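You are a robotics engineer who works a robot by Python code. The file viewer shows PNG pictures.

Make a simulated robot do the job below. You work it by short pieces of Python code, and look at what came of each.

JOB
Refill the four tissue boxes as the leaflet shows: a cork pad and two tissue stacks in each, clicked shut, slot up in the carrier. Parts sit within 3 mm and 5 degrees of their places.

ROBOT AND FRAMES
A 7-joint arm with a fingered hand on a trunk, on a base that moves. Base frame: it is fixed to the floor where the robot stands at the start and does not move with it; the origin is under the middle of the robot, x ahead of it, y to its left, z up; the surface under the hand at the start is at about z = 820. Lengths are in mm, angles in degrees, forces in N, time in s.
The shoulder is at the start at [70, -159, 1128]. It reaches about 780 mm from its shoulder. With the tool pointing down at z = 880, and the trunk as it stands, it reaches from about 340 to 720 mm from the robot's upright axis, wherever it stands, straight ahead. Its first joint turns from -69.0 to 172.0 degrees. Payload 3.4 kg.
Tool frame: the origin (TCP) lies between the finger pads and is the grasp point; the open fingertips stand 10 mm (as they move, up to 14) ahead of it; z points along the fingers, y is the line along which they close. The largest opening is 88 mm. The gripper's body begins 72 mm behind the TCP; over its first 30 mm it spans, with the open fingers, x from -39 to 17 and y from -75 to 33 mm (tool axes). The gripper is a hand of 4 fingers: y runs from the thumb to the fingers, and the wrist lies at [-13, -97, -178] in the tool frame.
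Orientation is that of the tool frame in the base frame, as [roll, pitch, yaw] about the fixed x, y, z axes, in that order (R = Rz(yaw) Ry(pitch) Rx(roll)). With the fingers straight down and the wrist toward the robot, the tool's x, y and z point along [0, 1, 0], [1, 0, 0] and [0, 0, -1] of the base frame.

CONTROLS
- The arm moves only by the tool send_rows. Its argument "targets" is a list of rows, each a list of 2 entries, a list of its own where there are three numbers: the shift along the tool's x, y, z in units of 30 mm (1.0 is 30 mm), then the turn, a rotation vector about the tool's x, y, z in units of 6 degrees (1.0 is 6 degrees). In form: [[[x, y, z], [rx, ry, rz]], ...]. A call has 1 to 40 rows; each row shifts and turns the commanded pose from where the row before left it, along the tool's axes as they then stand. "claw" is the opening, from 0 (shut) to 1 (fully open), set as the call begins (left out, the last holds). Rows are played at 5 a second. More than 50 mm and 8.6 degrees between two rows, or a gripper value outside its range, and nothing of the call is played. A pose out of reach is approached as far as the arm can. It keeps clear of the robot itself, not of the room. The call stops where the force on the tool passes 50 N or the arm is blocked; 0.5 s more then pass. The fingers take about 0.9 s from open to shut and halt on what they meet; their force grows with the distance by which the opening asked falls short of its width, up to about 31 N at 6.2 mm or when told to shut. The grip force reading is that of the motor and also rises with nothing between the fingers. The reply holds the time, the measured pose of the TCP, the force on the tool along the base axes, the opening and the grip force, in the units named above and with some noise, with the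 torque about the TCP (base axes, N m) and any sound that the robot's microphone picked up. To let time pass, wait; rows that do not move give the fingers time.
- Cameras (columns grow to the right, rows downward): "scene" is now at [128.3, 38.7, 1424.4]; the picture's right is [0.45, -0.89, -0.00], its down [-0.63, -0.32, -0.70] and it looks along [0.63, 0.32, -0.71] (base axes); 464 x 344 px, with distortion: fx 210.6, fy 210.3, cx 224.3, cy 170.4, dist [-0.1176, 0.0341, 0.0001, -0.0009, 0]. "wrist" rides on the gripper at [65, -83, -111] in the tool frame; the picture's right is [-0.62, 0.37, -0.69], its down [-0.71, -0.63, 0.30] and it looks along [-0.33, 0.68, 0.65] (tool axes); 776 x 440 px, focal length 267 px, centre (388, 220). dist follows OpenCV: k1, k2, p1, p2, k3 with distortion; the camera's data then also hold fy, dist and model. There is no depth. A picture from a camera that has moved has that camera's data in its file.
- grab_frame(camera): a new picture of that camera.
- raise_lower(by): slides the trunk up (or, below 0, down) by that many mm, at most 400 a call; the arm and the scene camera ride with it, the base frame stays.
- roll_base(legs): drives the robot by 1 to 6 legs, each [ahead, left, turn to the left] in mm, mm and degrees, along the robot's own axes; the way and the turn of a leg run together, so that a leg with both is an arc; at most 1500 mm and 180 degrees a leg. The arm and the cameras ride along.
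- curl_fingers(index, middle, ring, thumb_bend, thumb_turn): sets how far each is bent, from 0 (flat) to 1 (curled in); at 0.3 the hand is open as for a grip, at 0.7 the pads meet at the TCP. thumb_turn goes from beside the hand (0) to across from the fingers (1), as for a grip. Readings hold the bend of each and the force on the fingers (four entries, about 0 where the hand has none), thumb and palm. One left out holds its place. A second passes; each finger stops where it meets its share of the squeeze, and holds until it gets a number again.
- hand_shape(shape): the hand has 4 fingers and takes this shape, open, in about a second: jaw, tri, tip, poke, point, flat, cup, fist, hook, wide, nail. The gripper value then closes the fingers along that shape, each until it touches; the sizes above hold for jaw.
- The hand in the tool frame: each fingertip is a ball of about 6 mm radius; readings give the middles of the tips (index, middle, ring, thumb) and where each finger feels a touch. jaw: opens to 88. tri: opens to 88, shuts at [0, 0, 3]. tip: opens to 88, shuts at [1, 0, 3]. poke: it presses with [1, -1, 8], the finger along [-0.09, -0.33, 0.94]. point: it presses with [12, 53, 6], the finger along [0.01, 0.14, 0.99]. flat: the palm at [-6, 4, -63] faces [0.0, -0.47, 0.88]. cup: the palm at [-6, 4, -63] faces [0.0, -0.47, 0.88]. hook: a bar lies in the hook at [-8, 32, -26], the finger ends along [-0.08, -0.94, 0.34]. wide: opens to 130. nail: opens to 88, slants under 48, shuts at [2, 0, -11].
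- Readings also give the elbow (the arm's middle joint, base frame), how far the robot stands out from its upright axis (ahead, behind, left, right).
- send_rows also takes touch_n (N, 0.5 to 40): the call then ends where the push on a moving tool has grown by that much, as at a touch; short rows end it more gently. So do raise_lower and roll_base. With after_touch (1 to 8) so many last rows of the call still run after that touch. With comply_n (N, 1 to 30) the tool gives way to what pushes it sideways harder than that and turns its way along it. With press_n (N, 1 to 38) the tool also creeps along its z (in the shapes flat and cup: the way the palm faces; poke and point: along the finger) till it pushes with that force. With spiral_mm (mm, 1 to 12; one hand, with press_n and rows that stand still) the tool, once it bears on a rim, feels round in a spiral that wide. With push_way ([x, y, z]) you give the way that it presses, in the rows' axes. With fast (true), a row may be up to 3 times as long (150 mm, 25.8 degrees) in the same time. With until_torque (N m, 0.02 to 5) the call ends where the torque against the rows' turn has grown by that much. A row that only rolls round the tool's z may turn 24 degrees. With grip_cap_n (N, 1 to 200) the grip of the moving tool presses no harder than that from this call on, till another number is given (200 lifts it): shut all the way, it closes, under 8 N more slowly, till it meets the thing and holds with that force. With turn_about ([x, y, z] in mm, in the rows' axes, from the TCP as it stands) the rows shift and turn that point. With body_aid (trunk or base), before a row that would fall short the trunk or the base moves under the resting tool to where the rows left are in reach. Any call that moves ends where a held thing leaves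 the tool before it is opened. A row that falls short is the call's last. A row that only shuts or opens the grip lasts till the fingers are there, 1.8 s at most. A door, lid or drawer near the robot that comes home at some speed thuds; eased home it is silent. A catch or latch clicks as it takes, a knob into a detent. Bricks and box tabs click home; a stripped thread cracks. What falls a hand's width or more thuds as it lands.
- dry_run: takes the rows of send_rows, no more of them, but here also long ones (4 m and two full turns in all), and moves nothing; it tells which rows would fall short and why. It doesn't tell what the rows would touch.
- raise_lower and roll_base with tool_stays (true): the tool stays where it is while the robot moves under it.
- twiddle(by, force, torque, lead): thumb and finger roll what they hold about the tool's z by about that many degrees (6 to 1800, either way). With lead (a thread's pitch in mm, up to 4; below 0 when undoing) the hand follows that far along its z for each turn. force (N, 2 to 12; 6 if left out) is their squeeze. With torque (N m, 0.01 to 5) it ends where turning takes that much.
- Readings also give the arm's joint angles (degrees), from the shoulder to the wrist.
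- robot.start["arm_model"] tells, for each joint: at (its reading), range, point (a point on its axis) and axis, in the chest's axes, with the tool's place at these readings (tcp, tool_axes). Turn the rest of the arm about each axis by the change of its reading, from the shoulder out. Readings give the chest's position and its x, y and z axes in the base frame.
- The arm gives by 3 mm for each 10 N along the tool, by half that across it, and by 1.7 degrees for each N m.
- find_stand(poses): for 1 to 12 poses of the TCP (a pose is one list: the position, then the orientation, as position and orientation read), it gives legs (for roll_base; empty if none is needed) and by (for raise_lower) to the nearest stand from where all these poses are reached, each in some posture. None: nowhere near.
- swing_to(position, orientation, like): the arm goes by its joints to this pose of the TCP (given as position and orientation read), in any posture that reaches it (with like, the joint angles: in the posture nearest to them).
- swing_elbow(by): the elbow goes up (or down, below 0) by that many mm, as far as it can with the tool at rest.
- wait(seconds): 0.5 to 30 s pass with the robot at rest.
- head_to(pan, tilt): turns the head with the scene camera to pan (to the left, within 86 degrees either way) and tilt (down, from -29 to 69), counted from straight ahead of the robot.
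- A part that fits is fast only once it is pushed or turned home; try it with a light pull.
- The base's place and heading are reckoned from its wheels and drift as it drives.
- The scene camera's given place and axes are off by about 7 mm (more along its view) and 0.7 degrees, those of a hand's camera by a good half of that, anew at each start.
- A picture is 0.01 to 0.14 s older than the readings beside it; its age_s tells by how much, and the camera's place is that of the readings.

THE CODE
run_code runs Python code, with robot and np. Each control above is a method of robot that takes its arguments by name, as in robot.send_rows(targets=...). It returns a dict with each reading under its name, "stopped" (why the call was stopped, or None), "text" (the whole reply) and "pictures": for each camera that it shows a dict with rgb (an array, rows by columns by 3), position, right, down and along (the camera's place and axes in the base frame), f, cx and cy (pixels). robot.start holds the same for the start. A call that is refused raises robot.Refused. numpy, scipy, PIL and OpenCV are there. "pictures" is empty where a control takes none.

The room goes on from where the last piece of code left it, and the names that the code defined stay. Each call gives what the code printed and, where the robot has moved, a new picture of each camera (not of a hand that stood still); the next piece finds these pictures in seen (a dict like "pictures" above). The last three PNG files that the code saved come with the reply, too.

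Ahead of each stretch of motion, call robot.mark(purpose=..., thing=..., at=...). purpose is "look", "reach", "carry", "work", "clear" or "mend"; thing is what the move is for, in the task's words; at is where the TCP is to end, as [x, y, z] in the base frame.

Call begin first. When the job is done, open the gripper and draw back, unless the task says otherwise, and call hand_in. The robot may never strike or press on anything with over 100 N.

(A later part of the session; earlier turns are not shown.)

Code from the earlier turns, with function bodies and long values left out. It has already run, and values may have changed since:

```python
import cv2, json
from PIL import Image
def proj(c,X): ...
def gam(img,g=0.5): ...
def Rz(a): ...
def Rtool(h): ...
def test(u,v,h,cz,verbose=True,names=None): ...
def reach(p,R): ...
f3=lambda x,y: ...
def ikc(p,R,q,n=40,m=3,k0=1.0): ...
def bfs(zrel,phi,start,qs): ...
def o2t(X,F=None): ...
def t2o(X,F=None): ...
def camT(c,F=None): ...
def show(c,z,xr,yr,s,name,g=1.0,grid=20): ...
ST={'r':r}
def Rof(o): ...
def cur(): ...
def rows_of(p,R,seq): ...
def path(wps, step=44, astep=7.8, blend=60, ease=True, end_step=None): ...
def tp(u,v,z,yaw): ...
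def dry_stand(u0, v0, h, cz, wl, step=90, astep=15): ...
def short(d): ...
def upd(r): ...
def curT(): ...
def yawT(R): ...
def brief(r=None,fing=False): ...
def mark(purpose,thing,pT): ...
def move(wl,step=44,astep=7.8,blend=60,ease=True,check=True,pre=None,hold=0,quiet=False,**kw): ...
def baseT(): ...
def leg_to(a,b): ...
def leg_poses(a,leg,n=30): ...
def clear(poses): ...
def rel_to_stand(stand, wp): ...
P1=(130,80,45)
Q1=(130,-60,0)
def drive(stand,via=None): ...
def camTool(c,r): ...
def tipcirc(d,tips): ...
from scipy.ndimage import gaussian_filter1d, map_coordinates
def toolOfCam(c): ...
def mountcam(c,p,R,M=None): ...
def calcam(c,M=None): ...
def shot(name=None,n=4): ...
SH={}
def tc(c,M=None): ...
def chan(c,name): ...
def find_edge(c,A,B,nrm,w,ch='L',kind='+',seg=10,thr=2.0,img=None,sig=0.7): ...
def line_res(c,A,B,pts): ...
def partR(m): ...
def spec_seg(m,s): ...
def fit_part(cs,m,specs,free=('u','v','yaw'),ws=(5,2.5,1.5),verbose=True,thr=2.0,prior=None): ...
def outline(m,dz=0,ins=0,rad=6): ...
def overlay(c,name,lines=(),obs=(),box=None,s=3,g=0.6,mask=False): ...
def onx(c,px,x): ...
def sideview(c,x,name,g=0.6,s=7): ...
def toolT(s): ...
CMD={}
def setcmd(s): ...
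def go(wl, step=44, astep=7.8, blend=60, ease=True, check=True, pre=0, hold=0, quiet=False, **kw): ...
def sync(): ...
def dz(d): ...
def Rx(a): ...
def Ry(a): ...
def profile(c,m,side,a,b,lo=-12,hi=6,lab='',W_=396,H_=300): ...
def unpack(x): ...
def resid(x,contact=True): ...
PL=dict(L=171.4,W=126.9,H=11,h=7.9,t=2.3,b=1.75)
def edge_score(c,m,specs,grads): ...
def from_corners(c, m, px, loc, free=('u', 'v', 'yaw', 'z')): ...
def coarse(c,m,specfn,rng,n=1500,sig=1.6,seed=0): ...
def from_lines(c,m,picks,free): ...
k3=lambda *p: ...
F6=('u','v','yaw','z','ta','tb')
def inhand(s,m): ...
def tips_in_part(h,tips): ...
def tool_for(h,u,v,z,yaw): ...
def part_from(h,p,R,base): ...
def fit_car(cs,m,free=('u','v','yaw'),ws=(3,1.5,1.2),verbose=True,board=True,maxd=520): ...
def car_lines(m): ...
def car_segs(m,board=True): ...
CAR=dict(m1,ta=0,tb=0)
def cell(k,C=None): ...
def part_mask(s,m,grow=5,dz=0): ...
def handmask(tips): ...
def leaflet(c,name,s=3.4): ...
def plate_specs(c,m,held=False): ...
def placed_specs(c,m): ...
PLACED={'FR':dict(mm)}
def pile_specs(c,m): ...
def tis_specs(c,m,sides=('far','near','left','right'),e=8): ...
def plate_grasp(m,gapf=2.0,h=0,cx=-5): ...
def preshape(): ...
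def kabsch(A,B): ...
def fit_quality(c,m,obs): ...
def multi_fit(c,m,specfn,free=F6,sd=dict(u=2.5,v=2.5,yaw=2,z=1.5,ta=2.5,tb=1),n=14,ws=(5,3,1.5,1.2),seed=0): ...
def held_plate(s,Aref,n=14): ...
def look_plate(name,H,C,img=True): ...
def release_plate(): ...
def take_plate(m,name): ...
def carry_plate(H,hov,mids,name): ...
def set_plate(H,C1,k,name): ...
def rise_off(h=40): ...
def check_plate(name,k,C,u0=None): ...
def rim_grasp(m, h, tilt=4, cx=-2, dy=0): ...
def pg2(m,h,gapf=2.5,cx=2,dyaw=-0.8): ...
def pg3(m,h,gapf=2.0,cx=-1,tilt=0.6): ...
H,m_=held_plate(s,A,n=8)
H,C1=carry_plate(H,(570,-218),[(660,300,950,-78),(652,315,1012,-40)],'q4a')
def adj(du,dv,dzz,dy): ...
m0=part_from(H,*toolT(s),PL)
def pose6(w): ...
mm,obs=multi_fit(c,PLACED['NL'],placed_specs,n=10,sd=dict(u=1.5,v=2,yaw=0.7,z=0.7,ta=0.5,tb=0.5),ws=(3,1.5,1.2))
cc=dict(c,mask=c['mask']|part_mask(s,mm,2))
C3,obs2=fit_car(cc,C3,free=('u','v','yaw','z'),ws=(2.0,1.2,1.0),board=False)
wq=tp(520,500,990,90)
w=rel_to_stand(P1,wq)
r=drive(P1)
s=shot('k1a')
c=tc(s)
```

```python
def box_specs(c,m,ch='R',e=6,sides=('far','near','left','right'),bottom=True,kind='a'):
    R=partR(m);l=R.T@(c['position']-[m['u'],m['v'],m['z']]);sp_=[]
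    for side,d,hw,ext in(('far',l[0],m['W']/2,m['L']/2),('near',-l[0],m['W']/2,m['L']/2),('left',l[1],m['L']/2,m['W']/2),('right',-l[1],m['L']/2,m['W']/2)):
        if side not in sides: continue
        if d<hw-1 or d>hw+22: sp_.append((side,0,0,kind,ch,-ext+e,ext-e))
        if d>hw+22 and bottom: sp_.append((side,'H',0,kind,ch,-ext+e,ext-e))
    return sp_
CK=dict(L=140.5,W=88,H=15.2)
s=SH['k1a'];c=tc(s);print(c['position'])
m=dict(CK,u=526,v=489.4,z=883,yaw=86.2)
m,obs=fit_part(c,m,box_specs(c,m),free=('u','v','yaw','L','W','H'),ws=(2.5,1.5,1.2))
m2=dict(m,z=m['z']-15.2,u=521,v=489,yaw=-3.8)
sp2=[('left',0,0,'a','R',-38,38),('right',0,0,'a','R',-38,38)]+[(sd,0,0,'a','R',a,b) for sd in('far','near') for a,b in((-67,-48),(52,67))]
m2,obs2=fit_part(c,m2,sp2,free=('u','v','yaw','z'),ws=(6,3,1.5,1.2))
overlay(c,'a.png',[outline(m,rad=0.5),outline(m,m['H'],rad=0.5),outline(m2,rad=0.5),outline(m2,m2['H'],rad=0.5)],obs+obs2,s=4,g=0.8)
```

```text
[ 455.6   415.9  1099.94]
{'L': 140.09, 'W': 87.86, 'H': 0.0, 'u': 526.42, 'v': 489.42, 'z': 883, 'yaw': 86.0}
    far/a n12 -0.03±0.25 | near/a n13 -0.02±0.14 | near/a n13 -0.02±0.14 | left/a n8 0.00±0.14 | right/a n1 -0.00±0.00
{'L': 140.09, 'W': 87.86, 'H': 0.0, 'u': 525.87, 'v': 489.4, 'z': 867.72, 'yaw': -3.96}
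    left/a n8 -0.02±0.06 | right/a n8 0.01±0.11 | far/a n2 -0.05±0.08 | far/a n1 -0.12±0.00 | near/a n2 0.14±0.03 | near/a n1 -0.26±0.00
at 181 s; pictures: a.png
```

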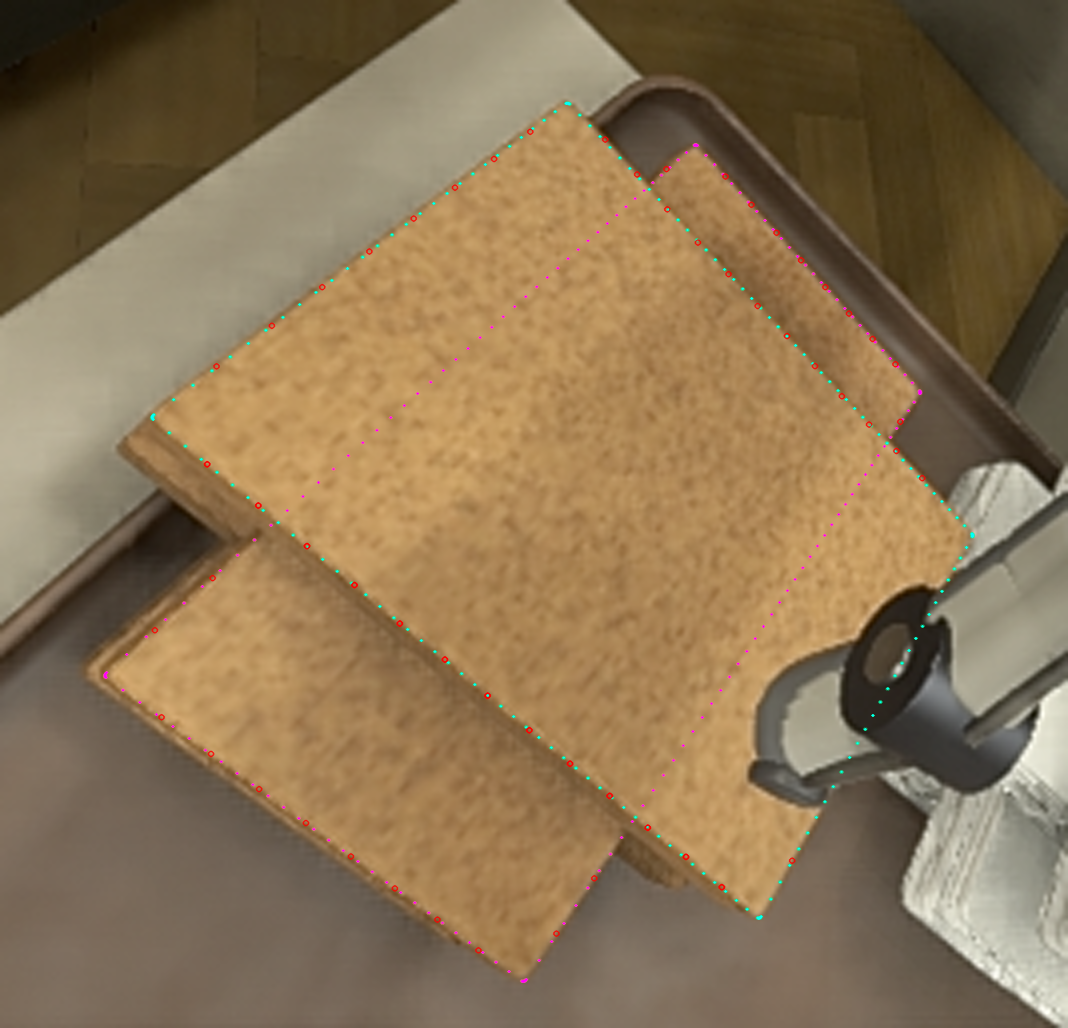

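```python
CK=dict(L=139.8,W=87.7,H=15.2)
m=dict(m,**CK);m['z']=883.6;mk2=dict(m2,**CK)
def box_grasp(m,depth=5.5,cx=-3,tilt=-1,h=0):
    R0=Rtool(m['yaw']);return (np.array([m['u'],m['v'],m['z']-depth+h])-R0@np.array([cx,0,0]),R0@Rx(tilt))
w=box_grasp(m);mark('reach','cork pad',w[0])
r=go([box_grasp(m,h=30),w],step=30,blend=25,hold=1)
s=shot('k1b');c=tc(s);setcmd(s);print(CMD['p'],w[0])
mm,obs=fit_part(c,m,box_specs(c,m,bottom=False),free=('u','v','yaw','z'),ws=(3,1.5,1.2))
print(tips_in_part(inhand(s,mm),r['fingertips']))
overlay(c,'a.png',[outline(mm,rad=0.5),outline(mm,mm['H'],rad=0.5)],obs,s=3,g=0.8)
c0=tc(SH['k1a'])
mj,obs=fit_part([c0,c],mm,[box_specs(c0,mm,bottom=False),box_specs(c,mm,bottom=False)],free=('u','v','yaw','z','L','W'),ws=(2.5,1.5,1.2))
```

```text
t 183.0 TCP [522.98 490.53 878.1 ] yaw 86.3 tilt [-0.14  1.01] F [-0.3, 0.2, 0.0] T [0.01, -0.01, 0.01] gap 99.7 grip 0.1 stop None
  bend [0.24, 0.25, 0.23, 0.03, 1.0] ff [0.0, 0.1, 0.0, 0.1, 0.1, 0.0] tips [[5.6, 55.5, -0.6], [-9.3, 57.4, -1.5], [-23.3, 58.4, -4.1], [-0.8, -57.2, -3.5]]
   ["joints allow a turn about the tool's z of: [0.0, 0.0]"]
[522.42 490.09 879.32] [523.43 489.63 878.1 ]
{'L': 139.8, 'W': 87.7, 'H': 15.2, 'u': 525.73, 'v': 489.61, 'z': 885.99, 'yaw': 86.09}
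    far/a n3 1.12±0.47 | near/a n9 -0.04±0.49 | left/a n8 0.03±0.47 | right/a n3 -0.06±0.08
[[ 55.69   9.23  -4.92]
 [ 57.66  -5.66  -4.09]
 [ 58.68 -19.67  -1.57]
 [-57.     2.2   -4.32]]
{'L': 136.28, 'W': 85.69, 'H': 15.2, 'u': 524.0, 'v': 487.62, 'z': 888.53, 'yaw': 86.07}
    far/a n12 -0.08±0.26 | near/a n13 0.07±0.14 | left/a n8 0.74±0.13 | right/a n1 0.77±0.00 | far/a n3 0.96±0.47 | near/a n9 -0.02±0.47 | left/a n8 -0.16±0.47 | right/a n3 -0.02±0.07
at 183 s; pictures: scene, wrist, a.png
```

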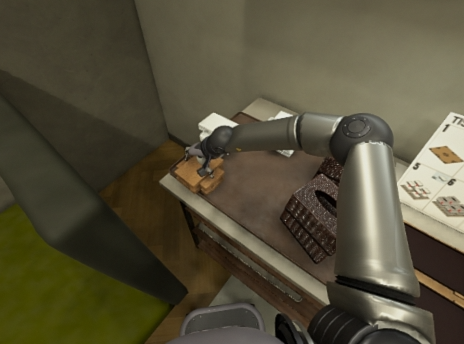

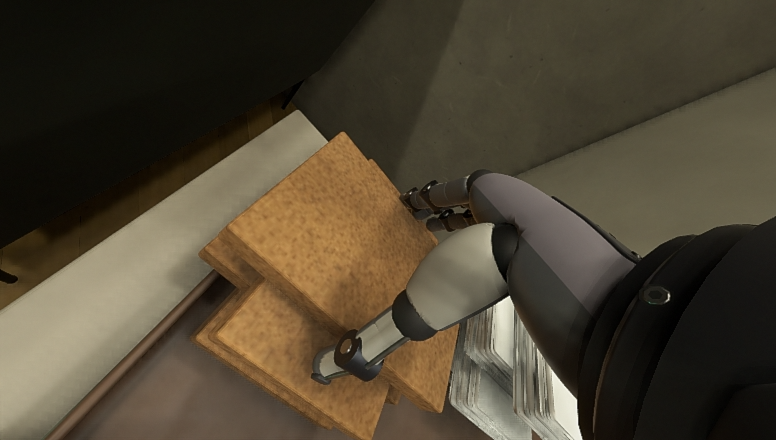

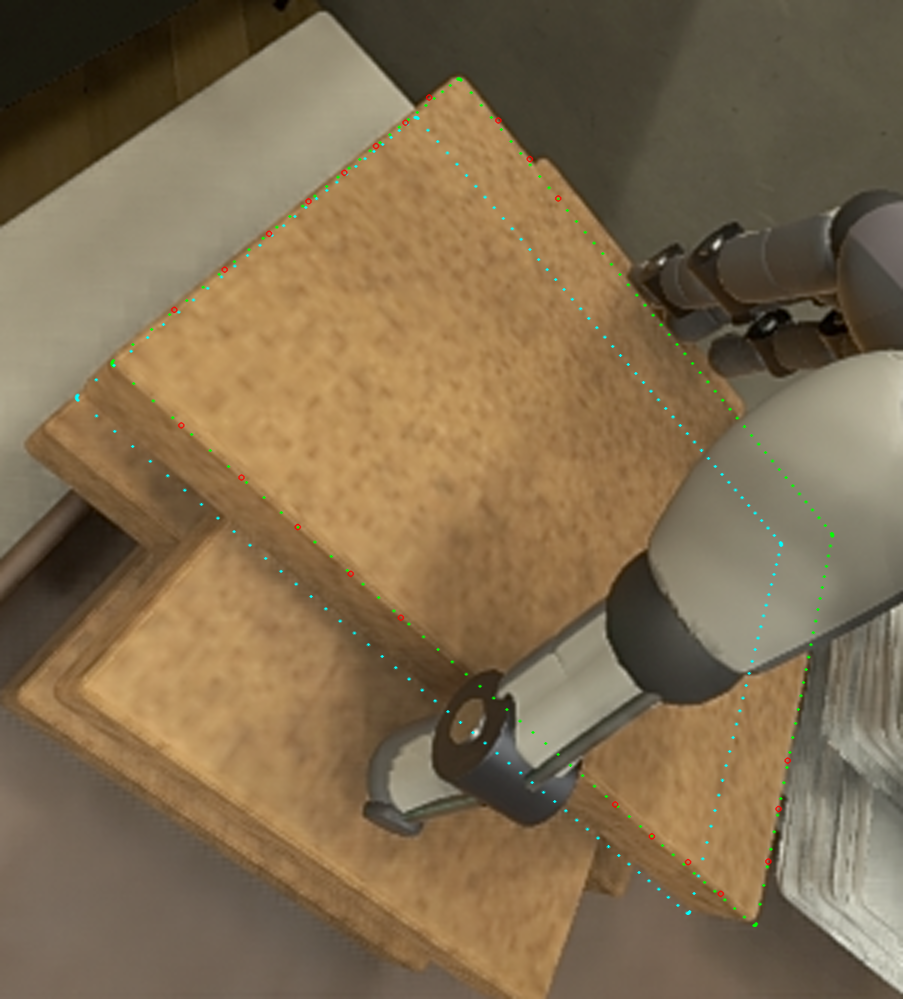

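```python
mm,obs=fit_part(c,mm,box_specs(c,mm,bottom=False),free=F6,ws=(3,1.5,1.2))
r=go([],hold=1,claw=0.0,grip_cap_n=14)
mark('carry','cork pad',CMD['p']+[0,0,25])
r=go([dz(25)],step=12,hold=1)
s=shot('k1c');c=tc(s);setcmd(s)
m0=dict(mm,z=mm['z']+25)
m_,obs=multi_fit(c,m0,lambda c,m:box_specs(c,m,bottom=False),n=12,sd=dict(u=2,v=2,yaw=1.5,z=2,ta=2,tb=2))
H=inhand(s,m_);print(H[0],tips_in_part(H,r['fingertips']))
overlay(c,'a.png',[outline(m_,rad=0.5),outline(m_,m_['H'],rad=0.5)],obs,s=3,g=0.8)
```

```text
Traceback (most recent call last):
  File "code111", line 1, in <module>
    mm,obs=fit_part(c,mm,box_specs(c,mm,bottom=False),free=F6,ws=(3,1.5,1.2))
           ~~~~~~~~^^^^^^^^^^^^^^^^^^^^^^^^^^^^^^^^^^^^^^^^^^^^^^^^^^^^^^^^^^
  File "code21", line 95, in fit_part
    so=least_squares(res,[m.get(k,0) for k in free],loss='soft_l1' if w>2 else 'cauchy',f_scale=0.4)
  File "code21", line 93, in res
    rr.append([(mm[k]-m0[k])/(prior or {}).get(k,50)*0.3 for k in free])
                      ~~^^^
KeyError: 'ta'
at 183 s; pictures: none, as the robot has not moved
```

```python
CK.update(ta=0,tb=0);mm=dict(mm,ta=0,tb=0)
mm,obs=fit_part(c,mm,box_specs(c,mm,bottom=False),free=F6,ws=(3,1.5,1.2))
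r=go([],hold=1,claw=0.0,grip_cap_n=14)
mark('carry','cork pad',CMD['p']+[0,0,25])
r=go([dz(25)],step=12,hold=1)
s=shot('k1c');c=tc(s);setcmd(s)
m0=dict(mm,z=mm['z']+25)
m_,obs=multi_fit(c,m0,lambda c,m:box_specs(c,m,bottom=False),n=12,sd=dict(u=2,v=2,yaw=1.5,z=2,ta=2,tb=2))
H=inhand(s,m_);print(H[0],tips_in_part(H,r['fingertips']))
overlay(c,'a.png',[outline(m_,rad=0.5),outline(m_,m_['H'],rad=0.5)],obs,s=3,g=0.8)
```

```text
{'L': 139.8, 'W': 87.7, 'H': 15.2, 'u': 525.75, 'v': 489.8, 'z': 886.16, 'yaw': 86.05, 'ta': -0.13, 'tb': -0.82}
    far/a n4 0.02±0.60 | near/a n9 -0.01±0.48 | left/a n8 0.03±0.47 | right/a n3 -0.03±0.25
t 184.1 TCP [522.25 491.25 879.6 ] yaw 86.3 tilt [-0.12  1.21] F [0.4, 1.1, 3.2] T [0.15, 0.0, 0.04] gap 87.6 grip 0.1 stop None
  bend [0.29, 0.32, 0.35, 0.26, 0.97] ff [0.7, 2.8, 1.0, 0.0, 2.0, 0.0] tips [[5.5, 50.3, 2.2], [-8.6, 47.1, 3.4], [-24.0, 44.6, -0.7], [-0.2, -55.5, -0.5]]
   ['mean force: [0.24, 0.03, 1.58]', 'touch: [[5.7, 40.4, -7.6], [-7.7, 50.5, 9.1], [-23.3, 40.3, 0.1], [-0.1, -47.8, -8.7]]', "joints allow a turn about the tool's z of: [0.0, 0.0]"]
t 185.9 TCP [523.87 490.38 904.1 ] yaw 85.8 tilt [0.27 0.98] F [-0.9, 0.0, -0.2] T [0.0, -0.01, 0.0] gap 82.8 grip 13.9 stop None
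  bend [0.33, 0.34, 0.34, 0.2, 0.97] ff [9.5, 7.4, 1.8, 0.1, 17.5, 0.0] tips [[6.2, 46.6, 2.4], [-8.9, 45.8, 3.0], [-23.2, 46.1, 0.4], [-0.5, -53.0, -0.2]]
   ['touch: [[5.8, 41.3, -5.6], [-8.6, 42.2, 2.9], [-22.8, 41.9, 1.2], [1.0, -45.9, -6.5]]', "joints allow a turn about the tool's z of: [0.0, 0.0]"]
{'L': 139.8, 'W': 87.7, 'H': 15.2, 'u': 524.37, 'v': 489.29, 'z': 909.45, 'yaw': 85.51, 'ta': -2.28, 'tb': -1.04}
    far/a n4 -0.02±0.07 | near/a n9 0.03±0.38 | left/a n8 0.00±0.62 | right/a n3 -0.02±0.18
   inliers 21
[-2.97 -1.01 -4.36] [[ 47.54   9.75  -6.44]
 [ 46.84  -5.31  -7.64]
 [ 47.24 -19.7   -5.61]
 [-52.01   2.28  -4.  ]]
at 186 s; pictures: scene, wrist, a.png
```

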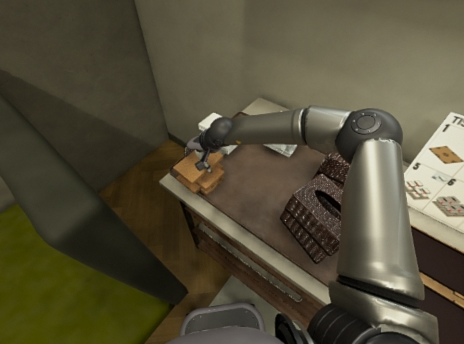

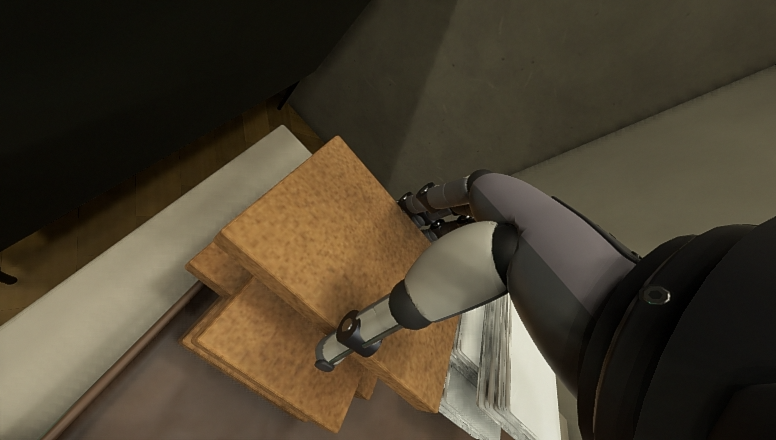

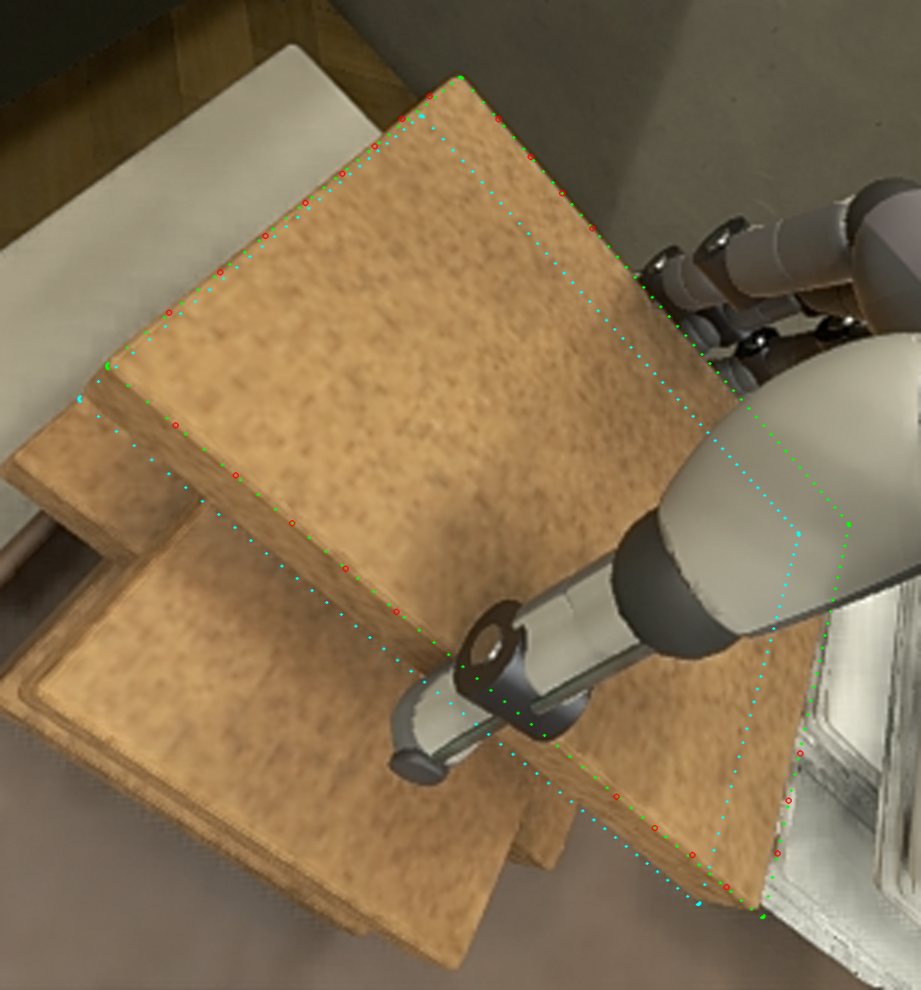

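```python
for cc,sp_,pts in obs: print(sp_[0],line_res(cc,*spec_seg(m_,sp_)[:2],pts))
def partview(c,m,name,s=6,g=0.8,dz=0,ex=(20,15)):
    a=np.arange(m['W']/2+ex[0],-m['W']/2-ex[0],-1/s);b=np.arange(m['L']/2+ex[1],-m['L']/2-ex[1],-1/s);B,A=np.meshgrid(b,a)
    P=np.c_[A.ravel(),B.ravel(),np.full(A.size,-dz)]@partR(m).T+[m['u'],m['v'],m['z']]
    U=proj(c,P).astype(np.float32).reshape(A.shape+(2,));im=cv2.remap(gam(c['rgb'],g),U[...,0],U[...,1],cv2.INTER_CUBIC)
    ov=im.copy();cv2.rectangle(ov,(int(ex[1]*s),int(ex[0]*s)),(int((ex[1]+m['L'])*s),int((ex[0]+m['W'])*s)),(0,255,0),1)
    Image.fromarray(cv2.addWeighted(im,0.6,ov,0.4,0)).save(name)
partview(c,m_,'a.png',s=8)
partview(tc(SH['k1a']),m,'b.png',s=8)
```

```text
far [-0.1  -0.05  0.01  0.1 ]
near [ 0.22  1.09 -0.07 -0.25 -0.23 -0.09  0.03  0.16  0.06]
left [-0.3   0.07  0.18  0.02  0.24 -0.02 -1.29 -1.4 ]
right [-0.02 -0.16  0.28]
at 186 s; pictures: a.png, b.png
```

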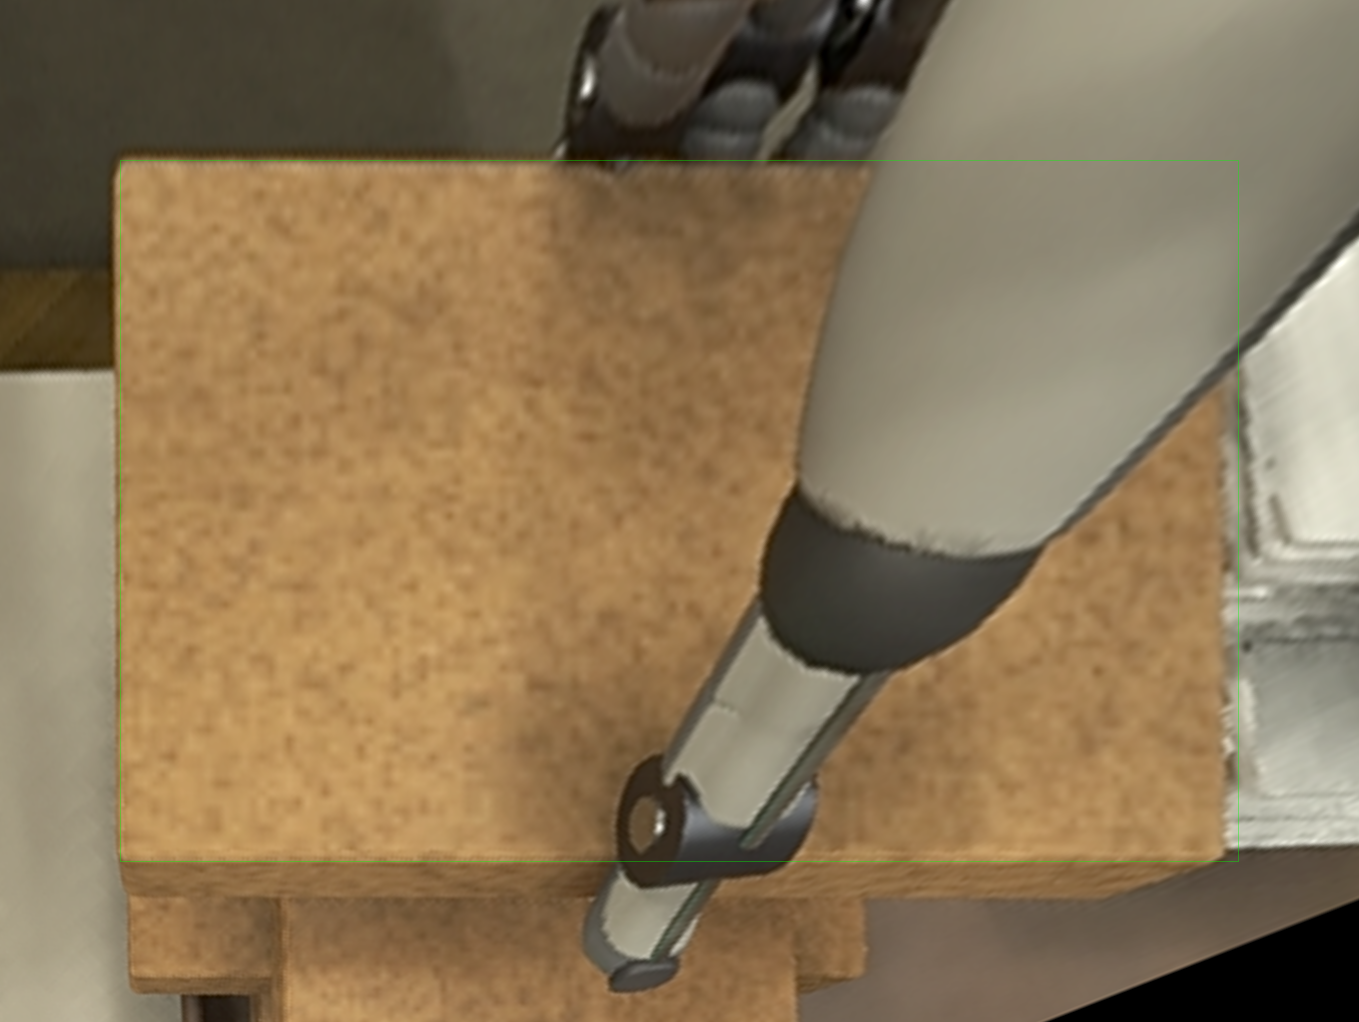

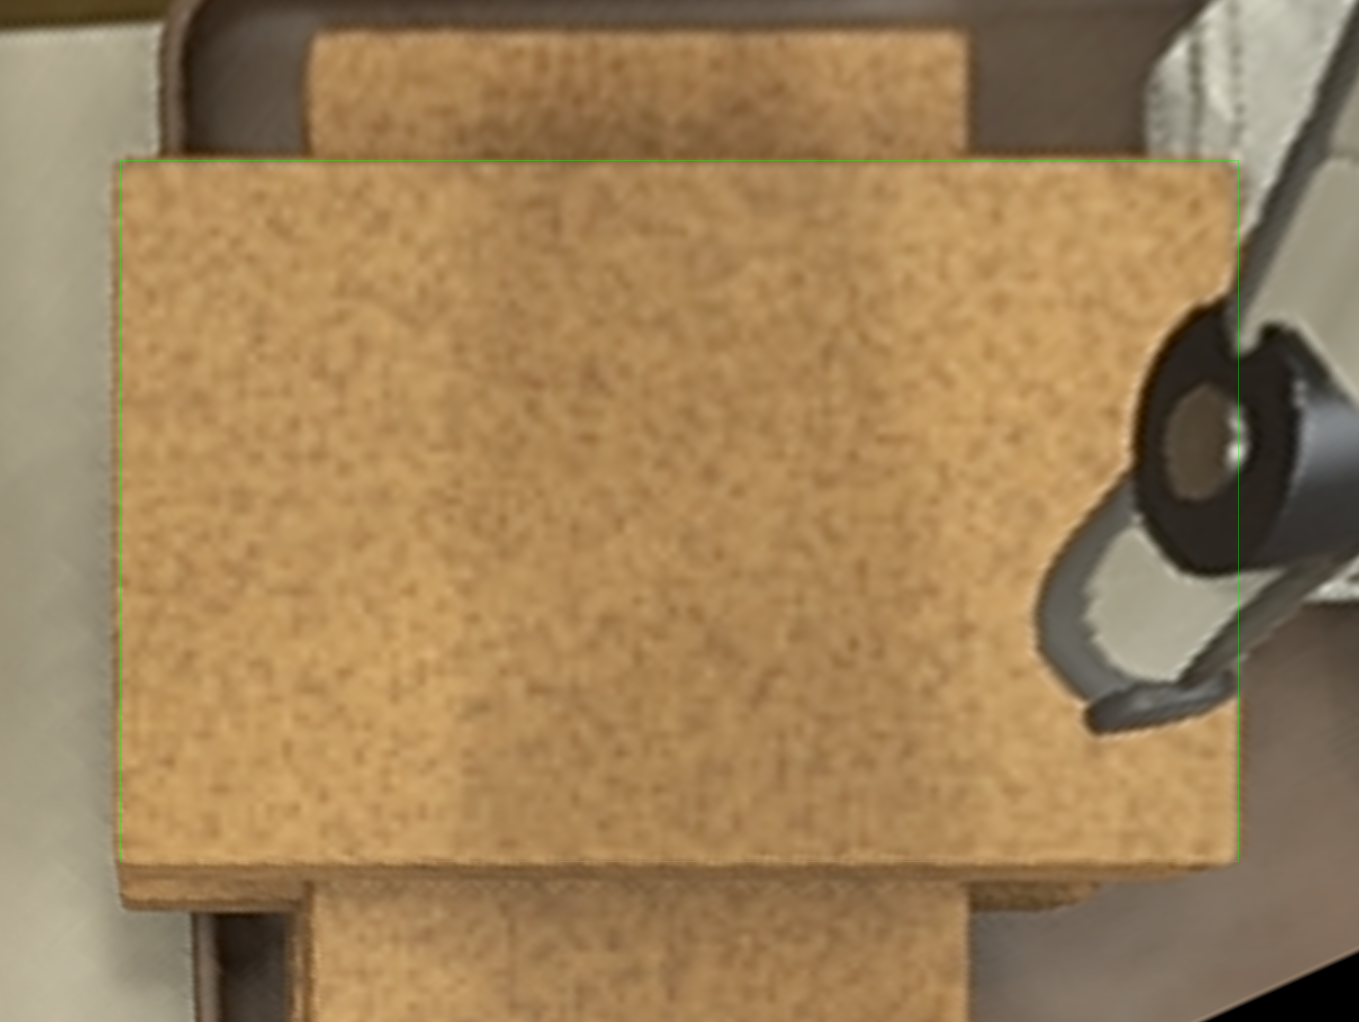

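```python
def carry_box(H,k,mids,name,thing,zt=1015,hov=(12,0),step=40):
    u,v,y=cell(k,CAR);wq=tool_for(H,u+hov[0],v+hov[1],zt,y);w=rel_to_stand(Q1,wq);print(w[0],yawT(w[1]))
    mark('carry',thing,wq[0])
    r=go(mids+[w],step=step,astep=7.8,blend=50)
    assert r['finger forces'][4]>4 and not r['stopped']
    r=drive(Q1);print(r['finger forces'],r['fingertips'])
    s=shot(name);setcmd(s);return s
s=carry_box(H,'NL',[(CMD['p']+[0,-15,75],Rz(-8)@CMD['R'])],'k1d','cork pad')
c=tc(s);m0=part_from(H,*toolT(s),CK)
m_,obs=multi_fit(c,m0,lambda c,m:box_specs(c,m,ch='L',bottom=True),n=12,sd=dict(u=1,v=1,yaw=1,z=1.5,ta=1.5,tb=1.5))
H=inhand(s,m_);print(H[0],tips_in_part(H,ST['r']['fingertips']))
partview(c,m_,'a.png',s=7)
cc=dict(c,mask=c['mask']|part_mask(s,m_,3))
C1,obs=fit_car(cc,dict(CAR,z=836.5),free=('u','v','yaw','z'),ws=(4,2,1.5,1.2),board=False)
overlay(cc,'b.png',car_lines(C1),obs,box=(0,0,520,440),s=2.5,g=1)
```

```text
[ 530.82  273.8  1010.76] 44.9064992223816
t 188.4 TCP [ 530.67  271.18 1009.9 ] yaw 45.1 tilt [-1.49  1.62] F [-0.9, 0.0, -0.9] T [0.03, -0.01, 0.0] gap 82.9 grip 14.1 stop None
  bend [0.33, 0.34, 0.34, 0.21, 0.97] ff [9.4, 7.6, 2.1, 0.0, 18.2, 0.1] tips [[6.2, 46.6, 2.4], [-8.9, 45.8, 3.0], [-23.2, 46.1, 0.4], [-0.5, -53.0, -0.2]]
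   ['touch: [[6.5, 42.3, -4.4], [-8.7, 42.0, 2.9], [-23.0, 41.8, 1.0], [-0.4, -46.4, -5.7]]', "joints allow a turn about the tool's z of: [310.0, -40.0]"]
base [131.06 -62.34   0.2 ] stop None
t 191.0 TCP [ 550.41 -212.96 1009.8 ] yaw -0.0 tilt [0.  1.9] F [0.7, 0.2, -0.5] T [0.0, 0.01, -0.03] gap 83.3 grip 13.6 stop None
   ['touch: [[5.0, 42.1, -5.8], [-10.4, 41.4, 2.6], [-23.0, 41.7, 0.6], [0.7, -45.7, -6.1]]']
[8.7, 7.8, 1.6, 0.0, 17.4, 0.0] [[6.2, 46.6, 2.4], [-10.0, 44.6, 2.2], [-23.2, 46.1, 0.4], [0.7, -51.9, 1.2]]
{'L': 139.8, 'W': 87.7, 'H': 15.2, 'ta': -29.82, 'tb': -20.27, 'u': 550.34, 'v': -201.69, 'z': 1012.81, 'yaw': -7.12}
    far/a n2 -0.00±0.00 | left/a n8 0.01±0.60 | right/a n2 0.00±0.00
   inliers 10
[10.07 -1.93 -2.56] [[ 44.17   8.97 -19.05]
 [ 42.64  -5.01 -27.33]
 [ 44.88 -16.63 -33.63]
 [-48.2  -15.76   5.23]]
{'u': 616.57, 'v': -321.05, 'yaw': -0.85, 'z': 834.76} n 20 mad 0.08
    {'ui': (3, 0.13), 'uo': (2, 0.17), 'vi': (4, -0.28), 'vo': (11, -0.04)}
at 191 s; pictures: scene, wrist, a.png, b.png
```

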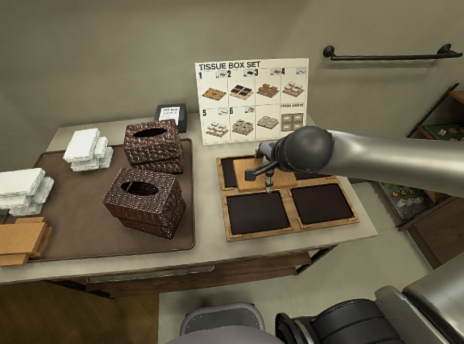

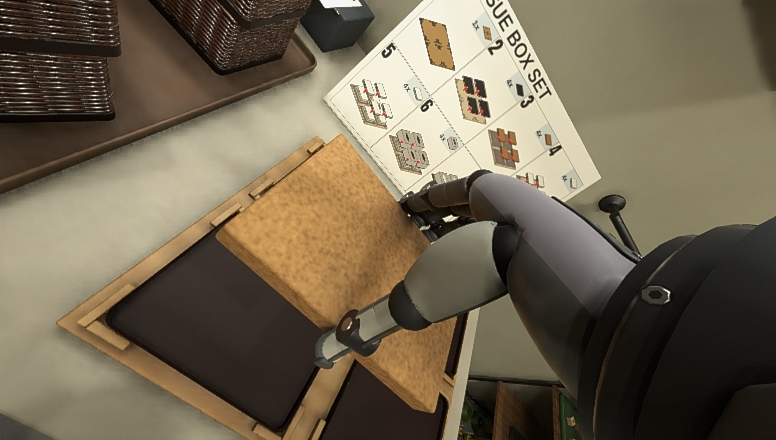

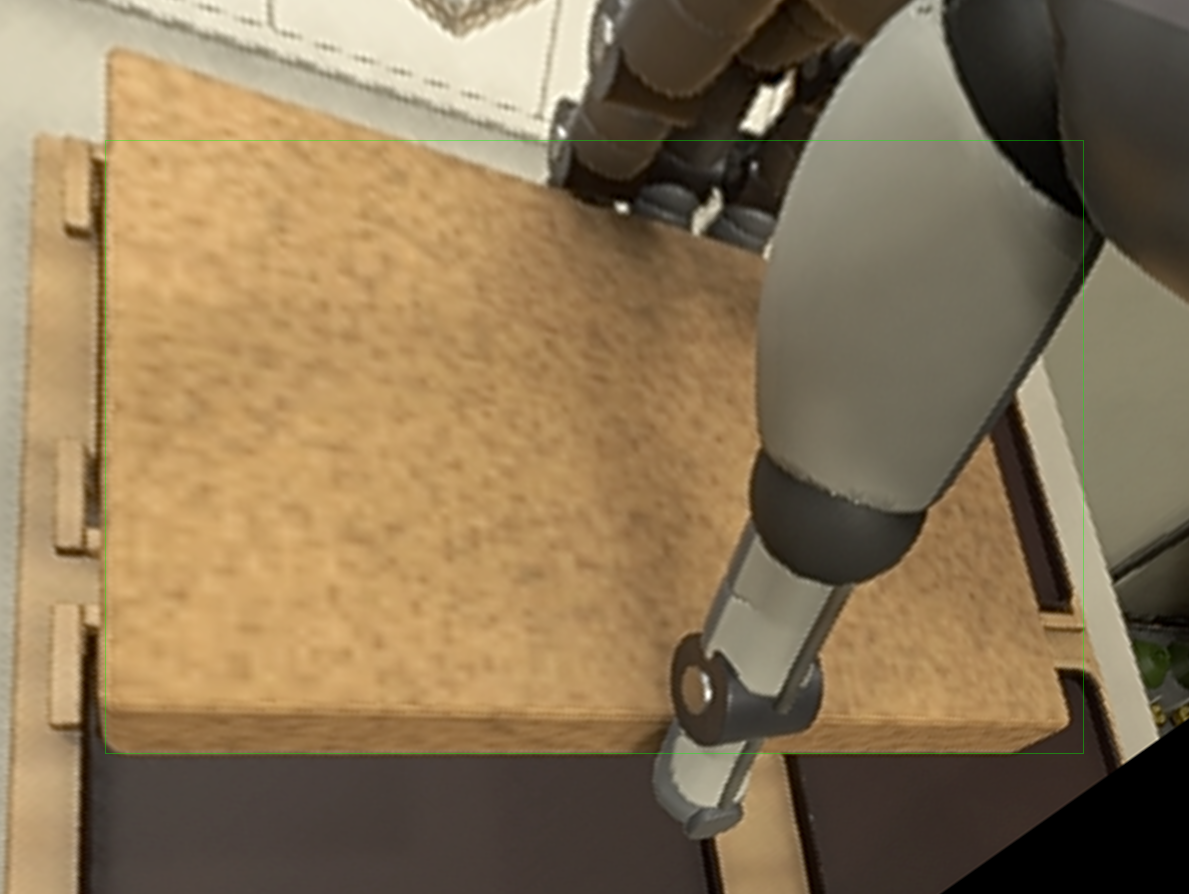

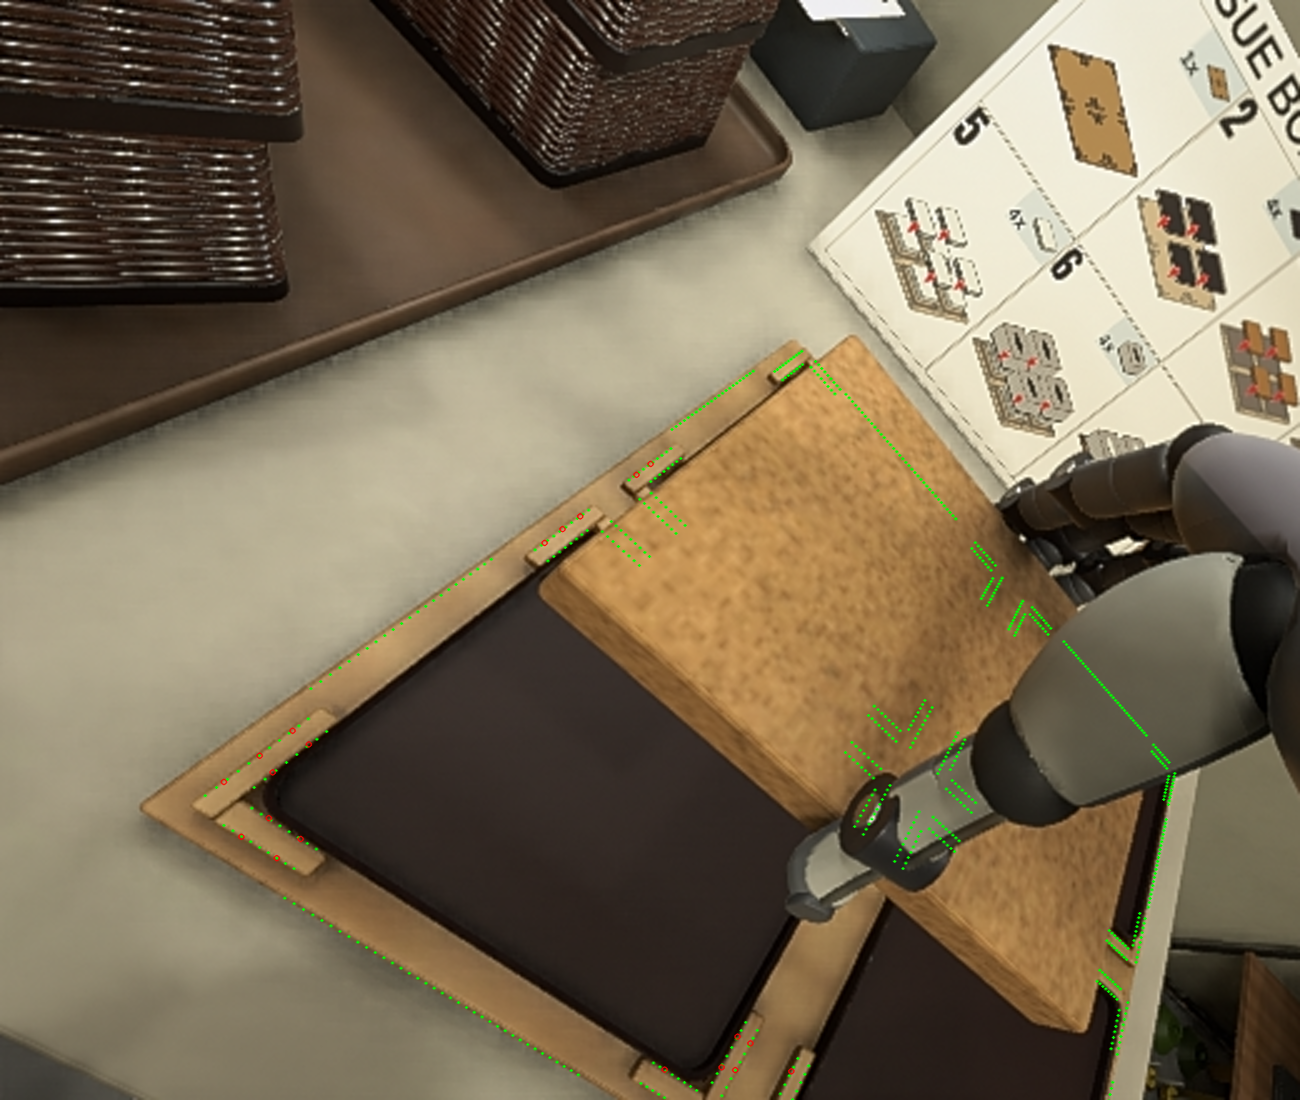

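```python
def cork_specs(c,m,held=True):
    R=partR(m);l=R.T@(c['position']-[m['u'],m['v'],m['z']]);sp_=[];e=5
    for side,d,hw,ext in(('far',l[0],m['W']/2,m['L']/2),('near',-l[0],m['W']/2,m['L']/2),('left',l[1],m['L']/2,m['W']/2),('right',-l[1],m['L']/2,m['W']/2)):
        if d<hw+2: sp_.append((side,0.3,0.2,'a','L',-ext+e,ext-e))
        else:
            if d>hw+20: sp_.append((side,0.3,0.6,'-','L',-ext+e,ext-e))
            sp_.append((side,m['H']-0.6,0,'a','L',-ext+e,ext-e))
    return sp_
def tfit(c,m,specfn,free=F6,sd=dict(u=1,v=1,yaw=0.7,z=1,ta=1,tb=1),n=8,ws=(2.5,1.5,1.0),prior=dict(u=4,v=4,z=3,ta=2,tb=2,yaw=3),verbose=True):
    rg=np.random.default_rng(0);best=None
    for i in range(n):
        m0=dict(m,**{k:m.get(k,0)+(rg.normal()*sd[k] if i else 0) for k in free if k in sd})
        try: mm,obs=fit_part(c,m0,specfn(c,m0),free=free,ws=ws,verbose=False,prior=prior)
        except Exception as e: continue
        q=fit_quality(c,mm,obs)-0.5*sum(((mm[k]-m.get(k,0))/prior.get(k,50))**2 for k in free)
        if best is None or q>best[0]: best=(q,mm)
    mm,obs=fit_part(c,best[1],specfn(c,best[1]),free=free,ws=(ws[-1],),verbose=verbose,prior=prior)
    if verbose: print('   inliers',fit_quality(c,mm,obs))
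    return mm,obs
s=SH['k1d'];c=tc(s);p,R=toolT(s)
m0=from_corners(c,dict(CK,u=550,v=-216,z=1015,yaw=0),np.array([[223.5,227],[341,134],[436,411]]),[(-43.8,69.9,0),(43.8,69.9,0),(-43.8,-69.9,0)],free=('u','v','yaw','z','ta','tb'));print(m0)
m_,obs=tfit(c,m0,cork_specs)
H=inhand(s,m_);print(H[0],tips_in_part(H,ST['r']['fingertips']))
partview(c,m_,'a.png',s=7)
cc=dict(c,mask=c['mask']|part_mask(s,m_,3))
C1,obs=fit_car(cc,dict(C1),free=('u','v','yaw','z'),ws=(2,1.5,1.2),board=False);u,v,y=cell('NL',C1);print(u,v,y)
pm,obs2=tfit(cc,dict(PL,u=u-1.9,v=v+1.9,z=C1['z']+6,yaw=y,ta=0,tb=0),placed_specs,free=('u','v','yaw','z'))
```

```text
{'L': 139.8, 'W': 87.7, 'H': 15.2, 'ta': -0.6700834955391871, 'tb': -1.7406675722969163, 'u': 553.8711548761046, 'v': -214.792163038341, 'z': 1012.7358636560856, 'yaw': -1.0434663390208228}
{'L': 139.8, 'W': 87.7, 'H': 15.2, 'ta': -0.41, 'tb': -3.24, 'u': 552.6, 'v': -214.12, 'z': 1012.7, 'yaw': -1.63}
    far/a n4 -0.25±0.46 | near/- n9 -0.04±0.58 | near/a n9 0.04±0.08 | left/a n8 -0.01±0.69 | right/a n2 0.24±0.31
   inliers 24
[-2.36  0.31 -2.92] [[ 45.64  10.19  -7.56]
 [ 44.11  -6.05  -8.  ]
 [ 46.08 -19.27  -6.9 ]
 [-52.43   1.65  -0.98]]
{'u': 616.77, 'v': -320.87, 'yaw': -0.78, 'z': 834.83} n 17 mad 0.10
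    {'ui': (4, -0.03), 'uo': (2, 0.12), 'vi': (4, -0.25), 'vo': (7, -0.06)}
537.8901912252237 -214.52552672303688 -0.7763768675968682
{'L': 171.4, 'W': 126.9, 'H': 11, 'h': 7.9, 't': 2.3, 'b': 1.75, 'Hv': 9.2, 'u': 535.95, 'v': -212.69, 'z': 842.97, 'yaw': -0.88, 'ta': 0, 'tb': 0}
    near/- n15 -0.12±0.03 | left/- n8 -0.35±0.29 | right/- n4 0.14±0.02 | right/+ n4 -0.15±0.06 | left/+ n6 0.23±0.02 | right/+ n4 -0.02±0.21 | near/+ n10 0.21±0.02
   inliers 49
at 191 s; pictures: a.png
```

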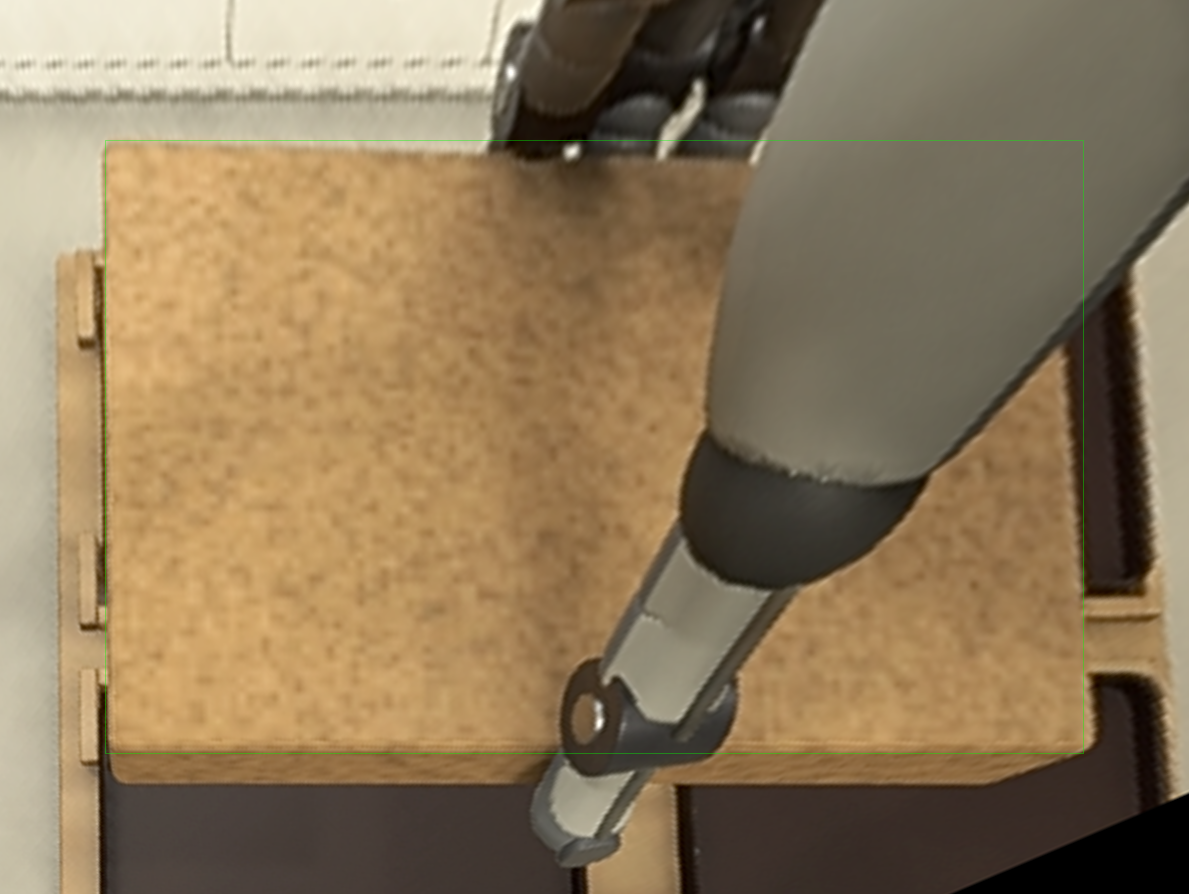

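```python
_find_edge0=globals().get('_find_edge0',find_edge);_chan0=globals().get('_chan0',chan)
def chan(c,name):
    if name=='C': return c['rgb'].astype(float)
    return _chan0(c,name)
FT=[16.0]
def find_edge(c,A,B,nrm,w,ch='L',kind='+',seg=10,thr=2.0,img=None,sig=0.7):
    if kind!='f': return _find_edge0(c,A,B,nrm,w,ch,kind,seg,thr,img,sig)
    img=chan(c,'C') if img is None else img
    A=np.array(A,float);B=np.array(B,float);n=max(1,int(round(np.linalg.norm(B-A)/seg)));out=[]
    for i in range(n):
        Pm=A+(B-A)*(i+0.5)/n
        if (Pm-c['position'])@c['along']<20: continue
        q=proj(c,[Pm,Pm+nrm,Pm+(B-A)/np.linalg.norm(B-A)]);t=q[2]-q[0];t/=np.linalg.norm(t)
        d_=q[1]-q[0];pxmm=abs(t[0]*d_[1]-t[1]*d_[0])
        if pxmm<0.15: continue
        st=0.2/pxmm;offs=np.arange(-w-5/pxmm,w+3/pxmm,st);ss=(i+np.linspace(0.05,0.95,14))/n
        G_=A+ss[:,None,None]*(B-A)+offs[None,:,None]*np.array(nrm);U=proj(c,G_.reshape(-1,3))
        if U[:,0].min()<1 or U[:,1].min()<1 or U[:,0].max()>img.shape[1]-2 or U[:,1].max()>img.shape[0]-2: continue
        if 'mask' in c and c['mask'][U[:,1].round().astype(int),U[:,0].round().astype(int)].any(): continue
        pr=np.stack([map_coordinates(img[...,k],[U[:,1],U[:,0]],order=1).reshape(len(ss),-1).mean(0) for k in range(3)],1)
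        lum=pr.mean(1)
        ins=pr[:14].mean(0);d=np.linalg.norm(pr-ins,axis=1)/np.sqrt(3)
        j=np.argmax(d>FT[0])
        if d[j]<=FT[0] or j<10: continue
        g=np.linalg.norm(gaussian_filter1d(pr,sig/0.2,axis=0,order=1),axis=1)
        lo,hi=max(1,j-4),min(len(g)-2,j+10)
        j=lo+int(np.argmax(g[lo:hi+1]))
        if not(g[j]>=g[j-1] and g[j]>=g[j+1]): continue
        o=offs[j]+st*0.5*(g[j-1]-g[j+1])/(g[j-1]-2*g[j]+g[j+1]-1e-9)
        if abs(o)<=w+0.3: out.append(proj(c,Pm+o*np.array(nrm))[0])
    return out
def cork_specs(c,m,held=True):
    R=partR(m);l=R.T@(c['position']-[m['u'],m['v'],m['z']]);sp_=[];e=4
    for side,d,hw,ext in(('far',l[0],m['W']/2,m['L']/2),('near',-l[0],m['W']/2,m['L']/2),('left',l[1],m['L']/2,m['W']/2),('right',-l[1],m['L']/2,m['W']/2)):
        if d<hw+2: sp_.append((side,0.3,0.2,'f','C',-ext+e,ext-e))
        else:
            if d>hw+20: sp_.append((side,0.3,0.3,'f','C',-ext+e,ext-e))
            sp_.append((side,m['H']-0.5,0,'-','L',-ext+e,ext-e))
    return sp_
m0=dict(m0,ta=-2,tb=-1,z=1014)
m_,obs=tfit(c,m0,cork_specs,ws=(4,2.5,1.5,1.2),prior=dict(u=6,v=6,z=5,ta=4,tb=4,yaw=4))
H=inhand(s,m_);print(H[0],tips_in_part(H,ST['r']['fingertips']))
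partview(c,m_,'a.png',s=7)
overlay(c,'b.png',[outline(m_,rad=0.5),outline(m_,m_['H'],rad=0.5)],obs,s=3.5,g=0.8)
```

```text
{'L': 139.8, 'W': 87.7, 'H': 15.2, 'ta': 1.85, 'tb': 0.1, 'u': 552.18, 'v': -214.45, 'z': 1014.07, 'yaw': -0.86}
    far/f n4 -0.03±0.05 | near/f n6 -0.85±0.97 | near/- n9 0.02±0.05 | left/f n8 -0.04±0.42 | right/f n2 0.06±0.04
   inliers 23
[-2.64 -0.12 -4.3 ] [[ 46.56   9.66  -6.65]
 [ 44.83  -6.58  -6.53]
 [ 46.56 -19.76  -4.8 ]
 [-51.83   2.49  -5.49]]
at 191 s; pictures: a.png, b.png
```

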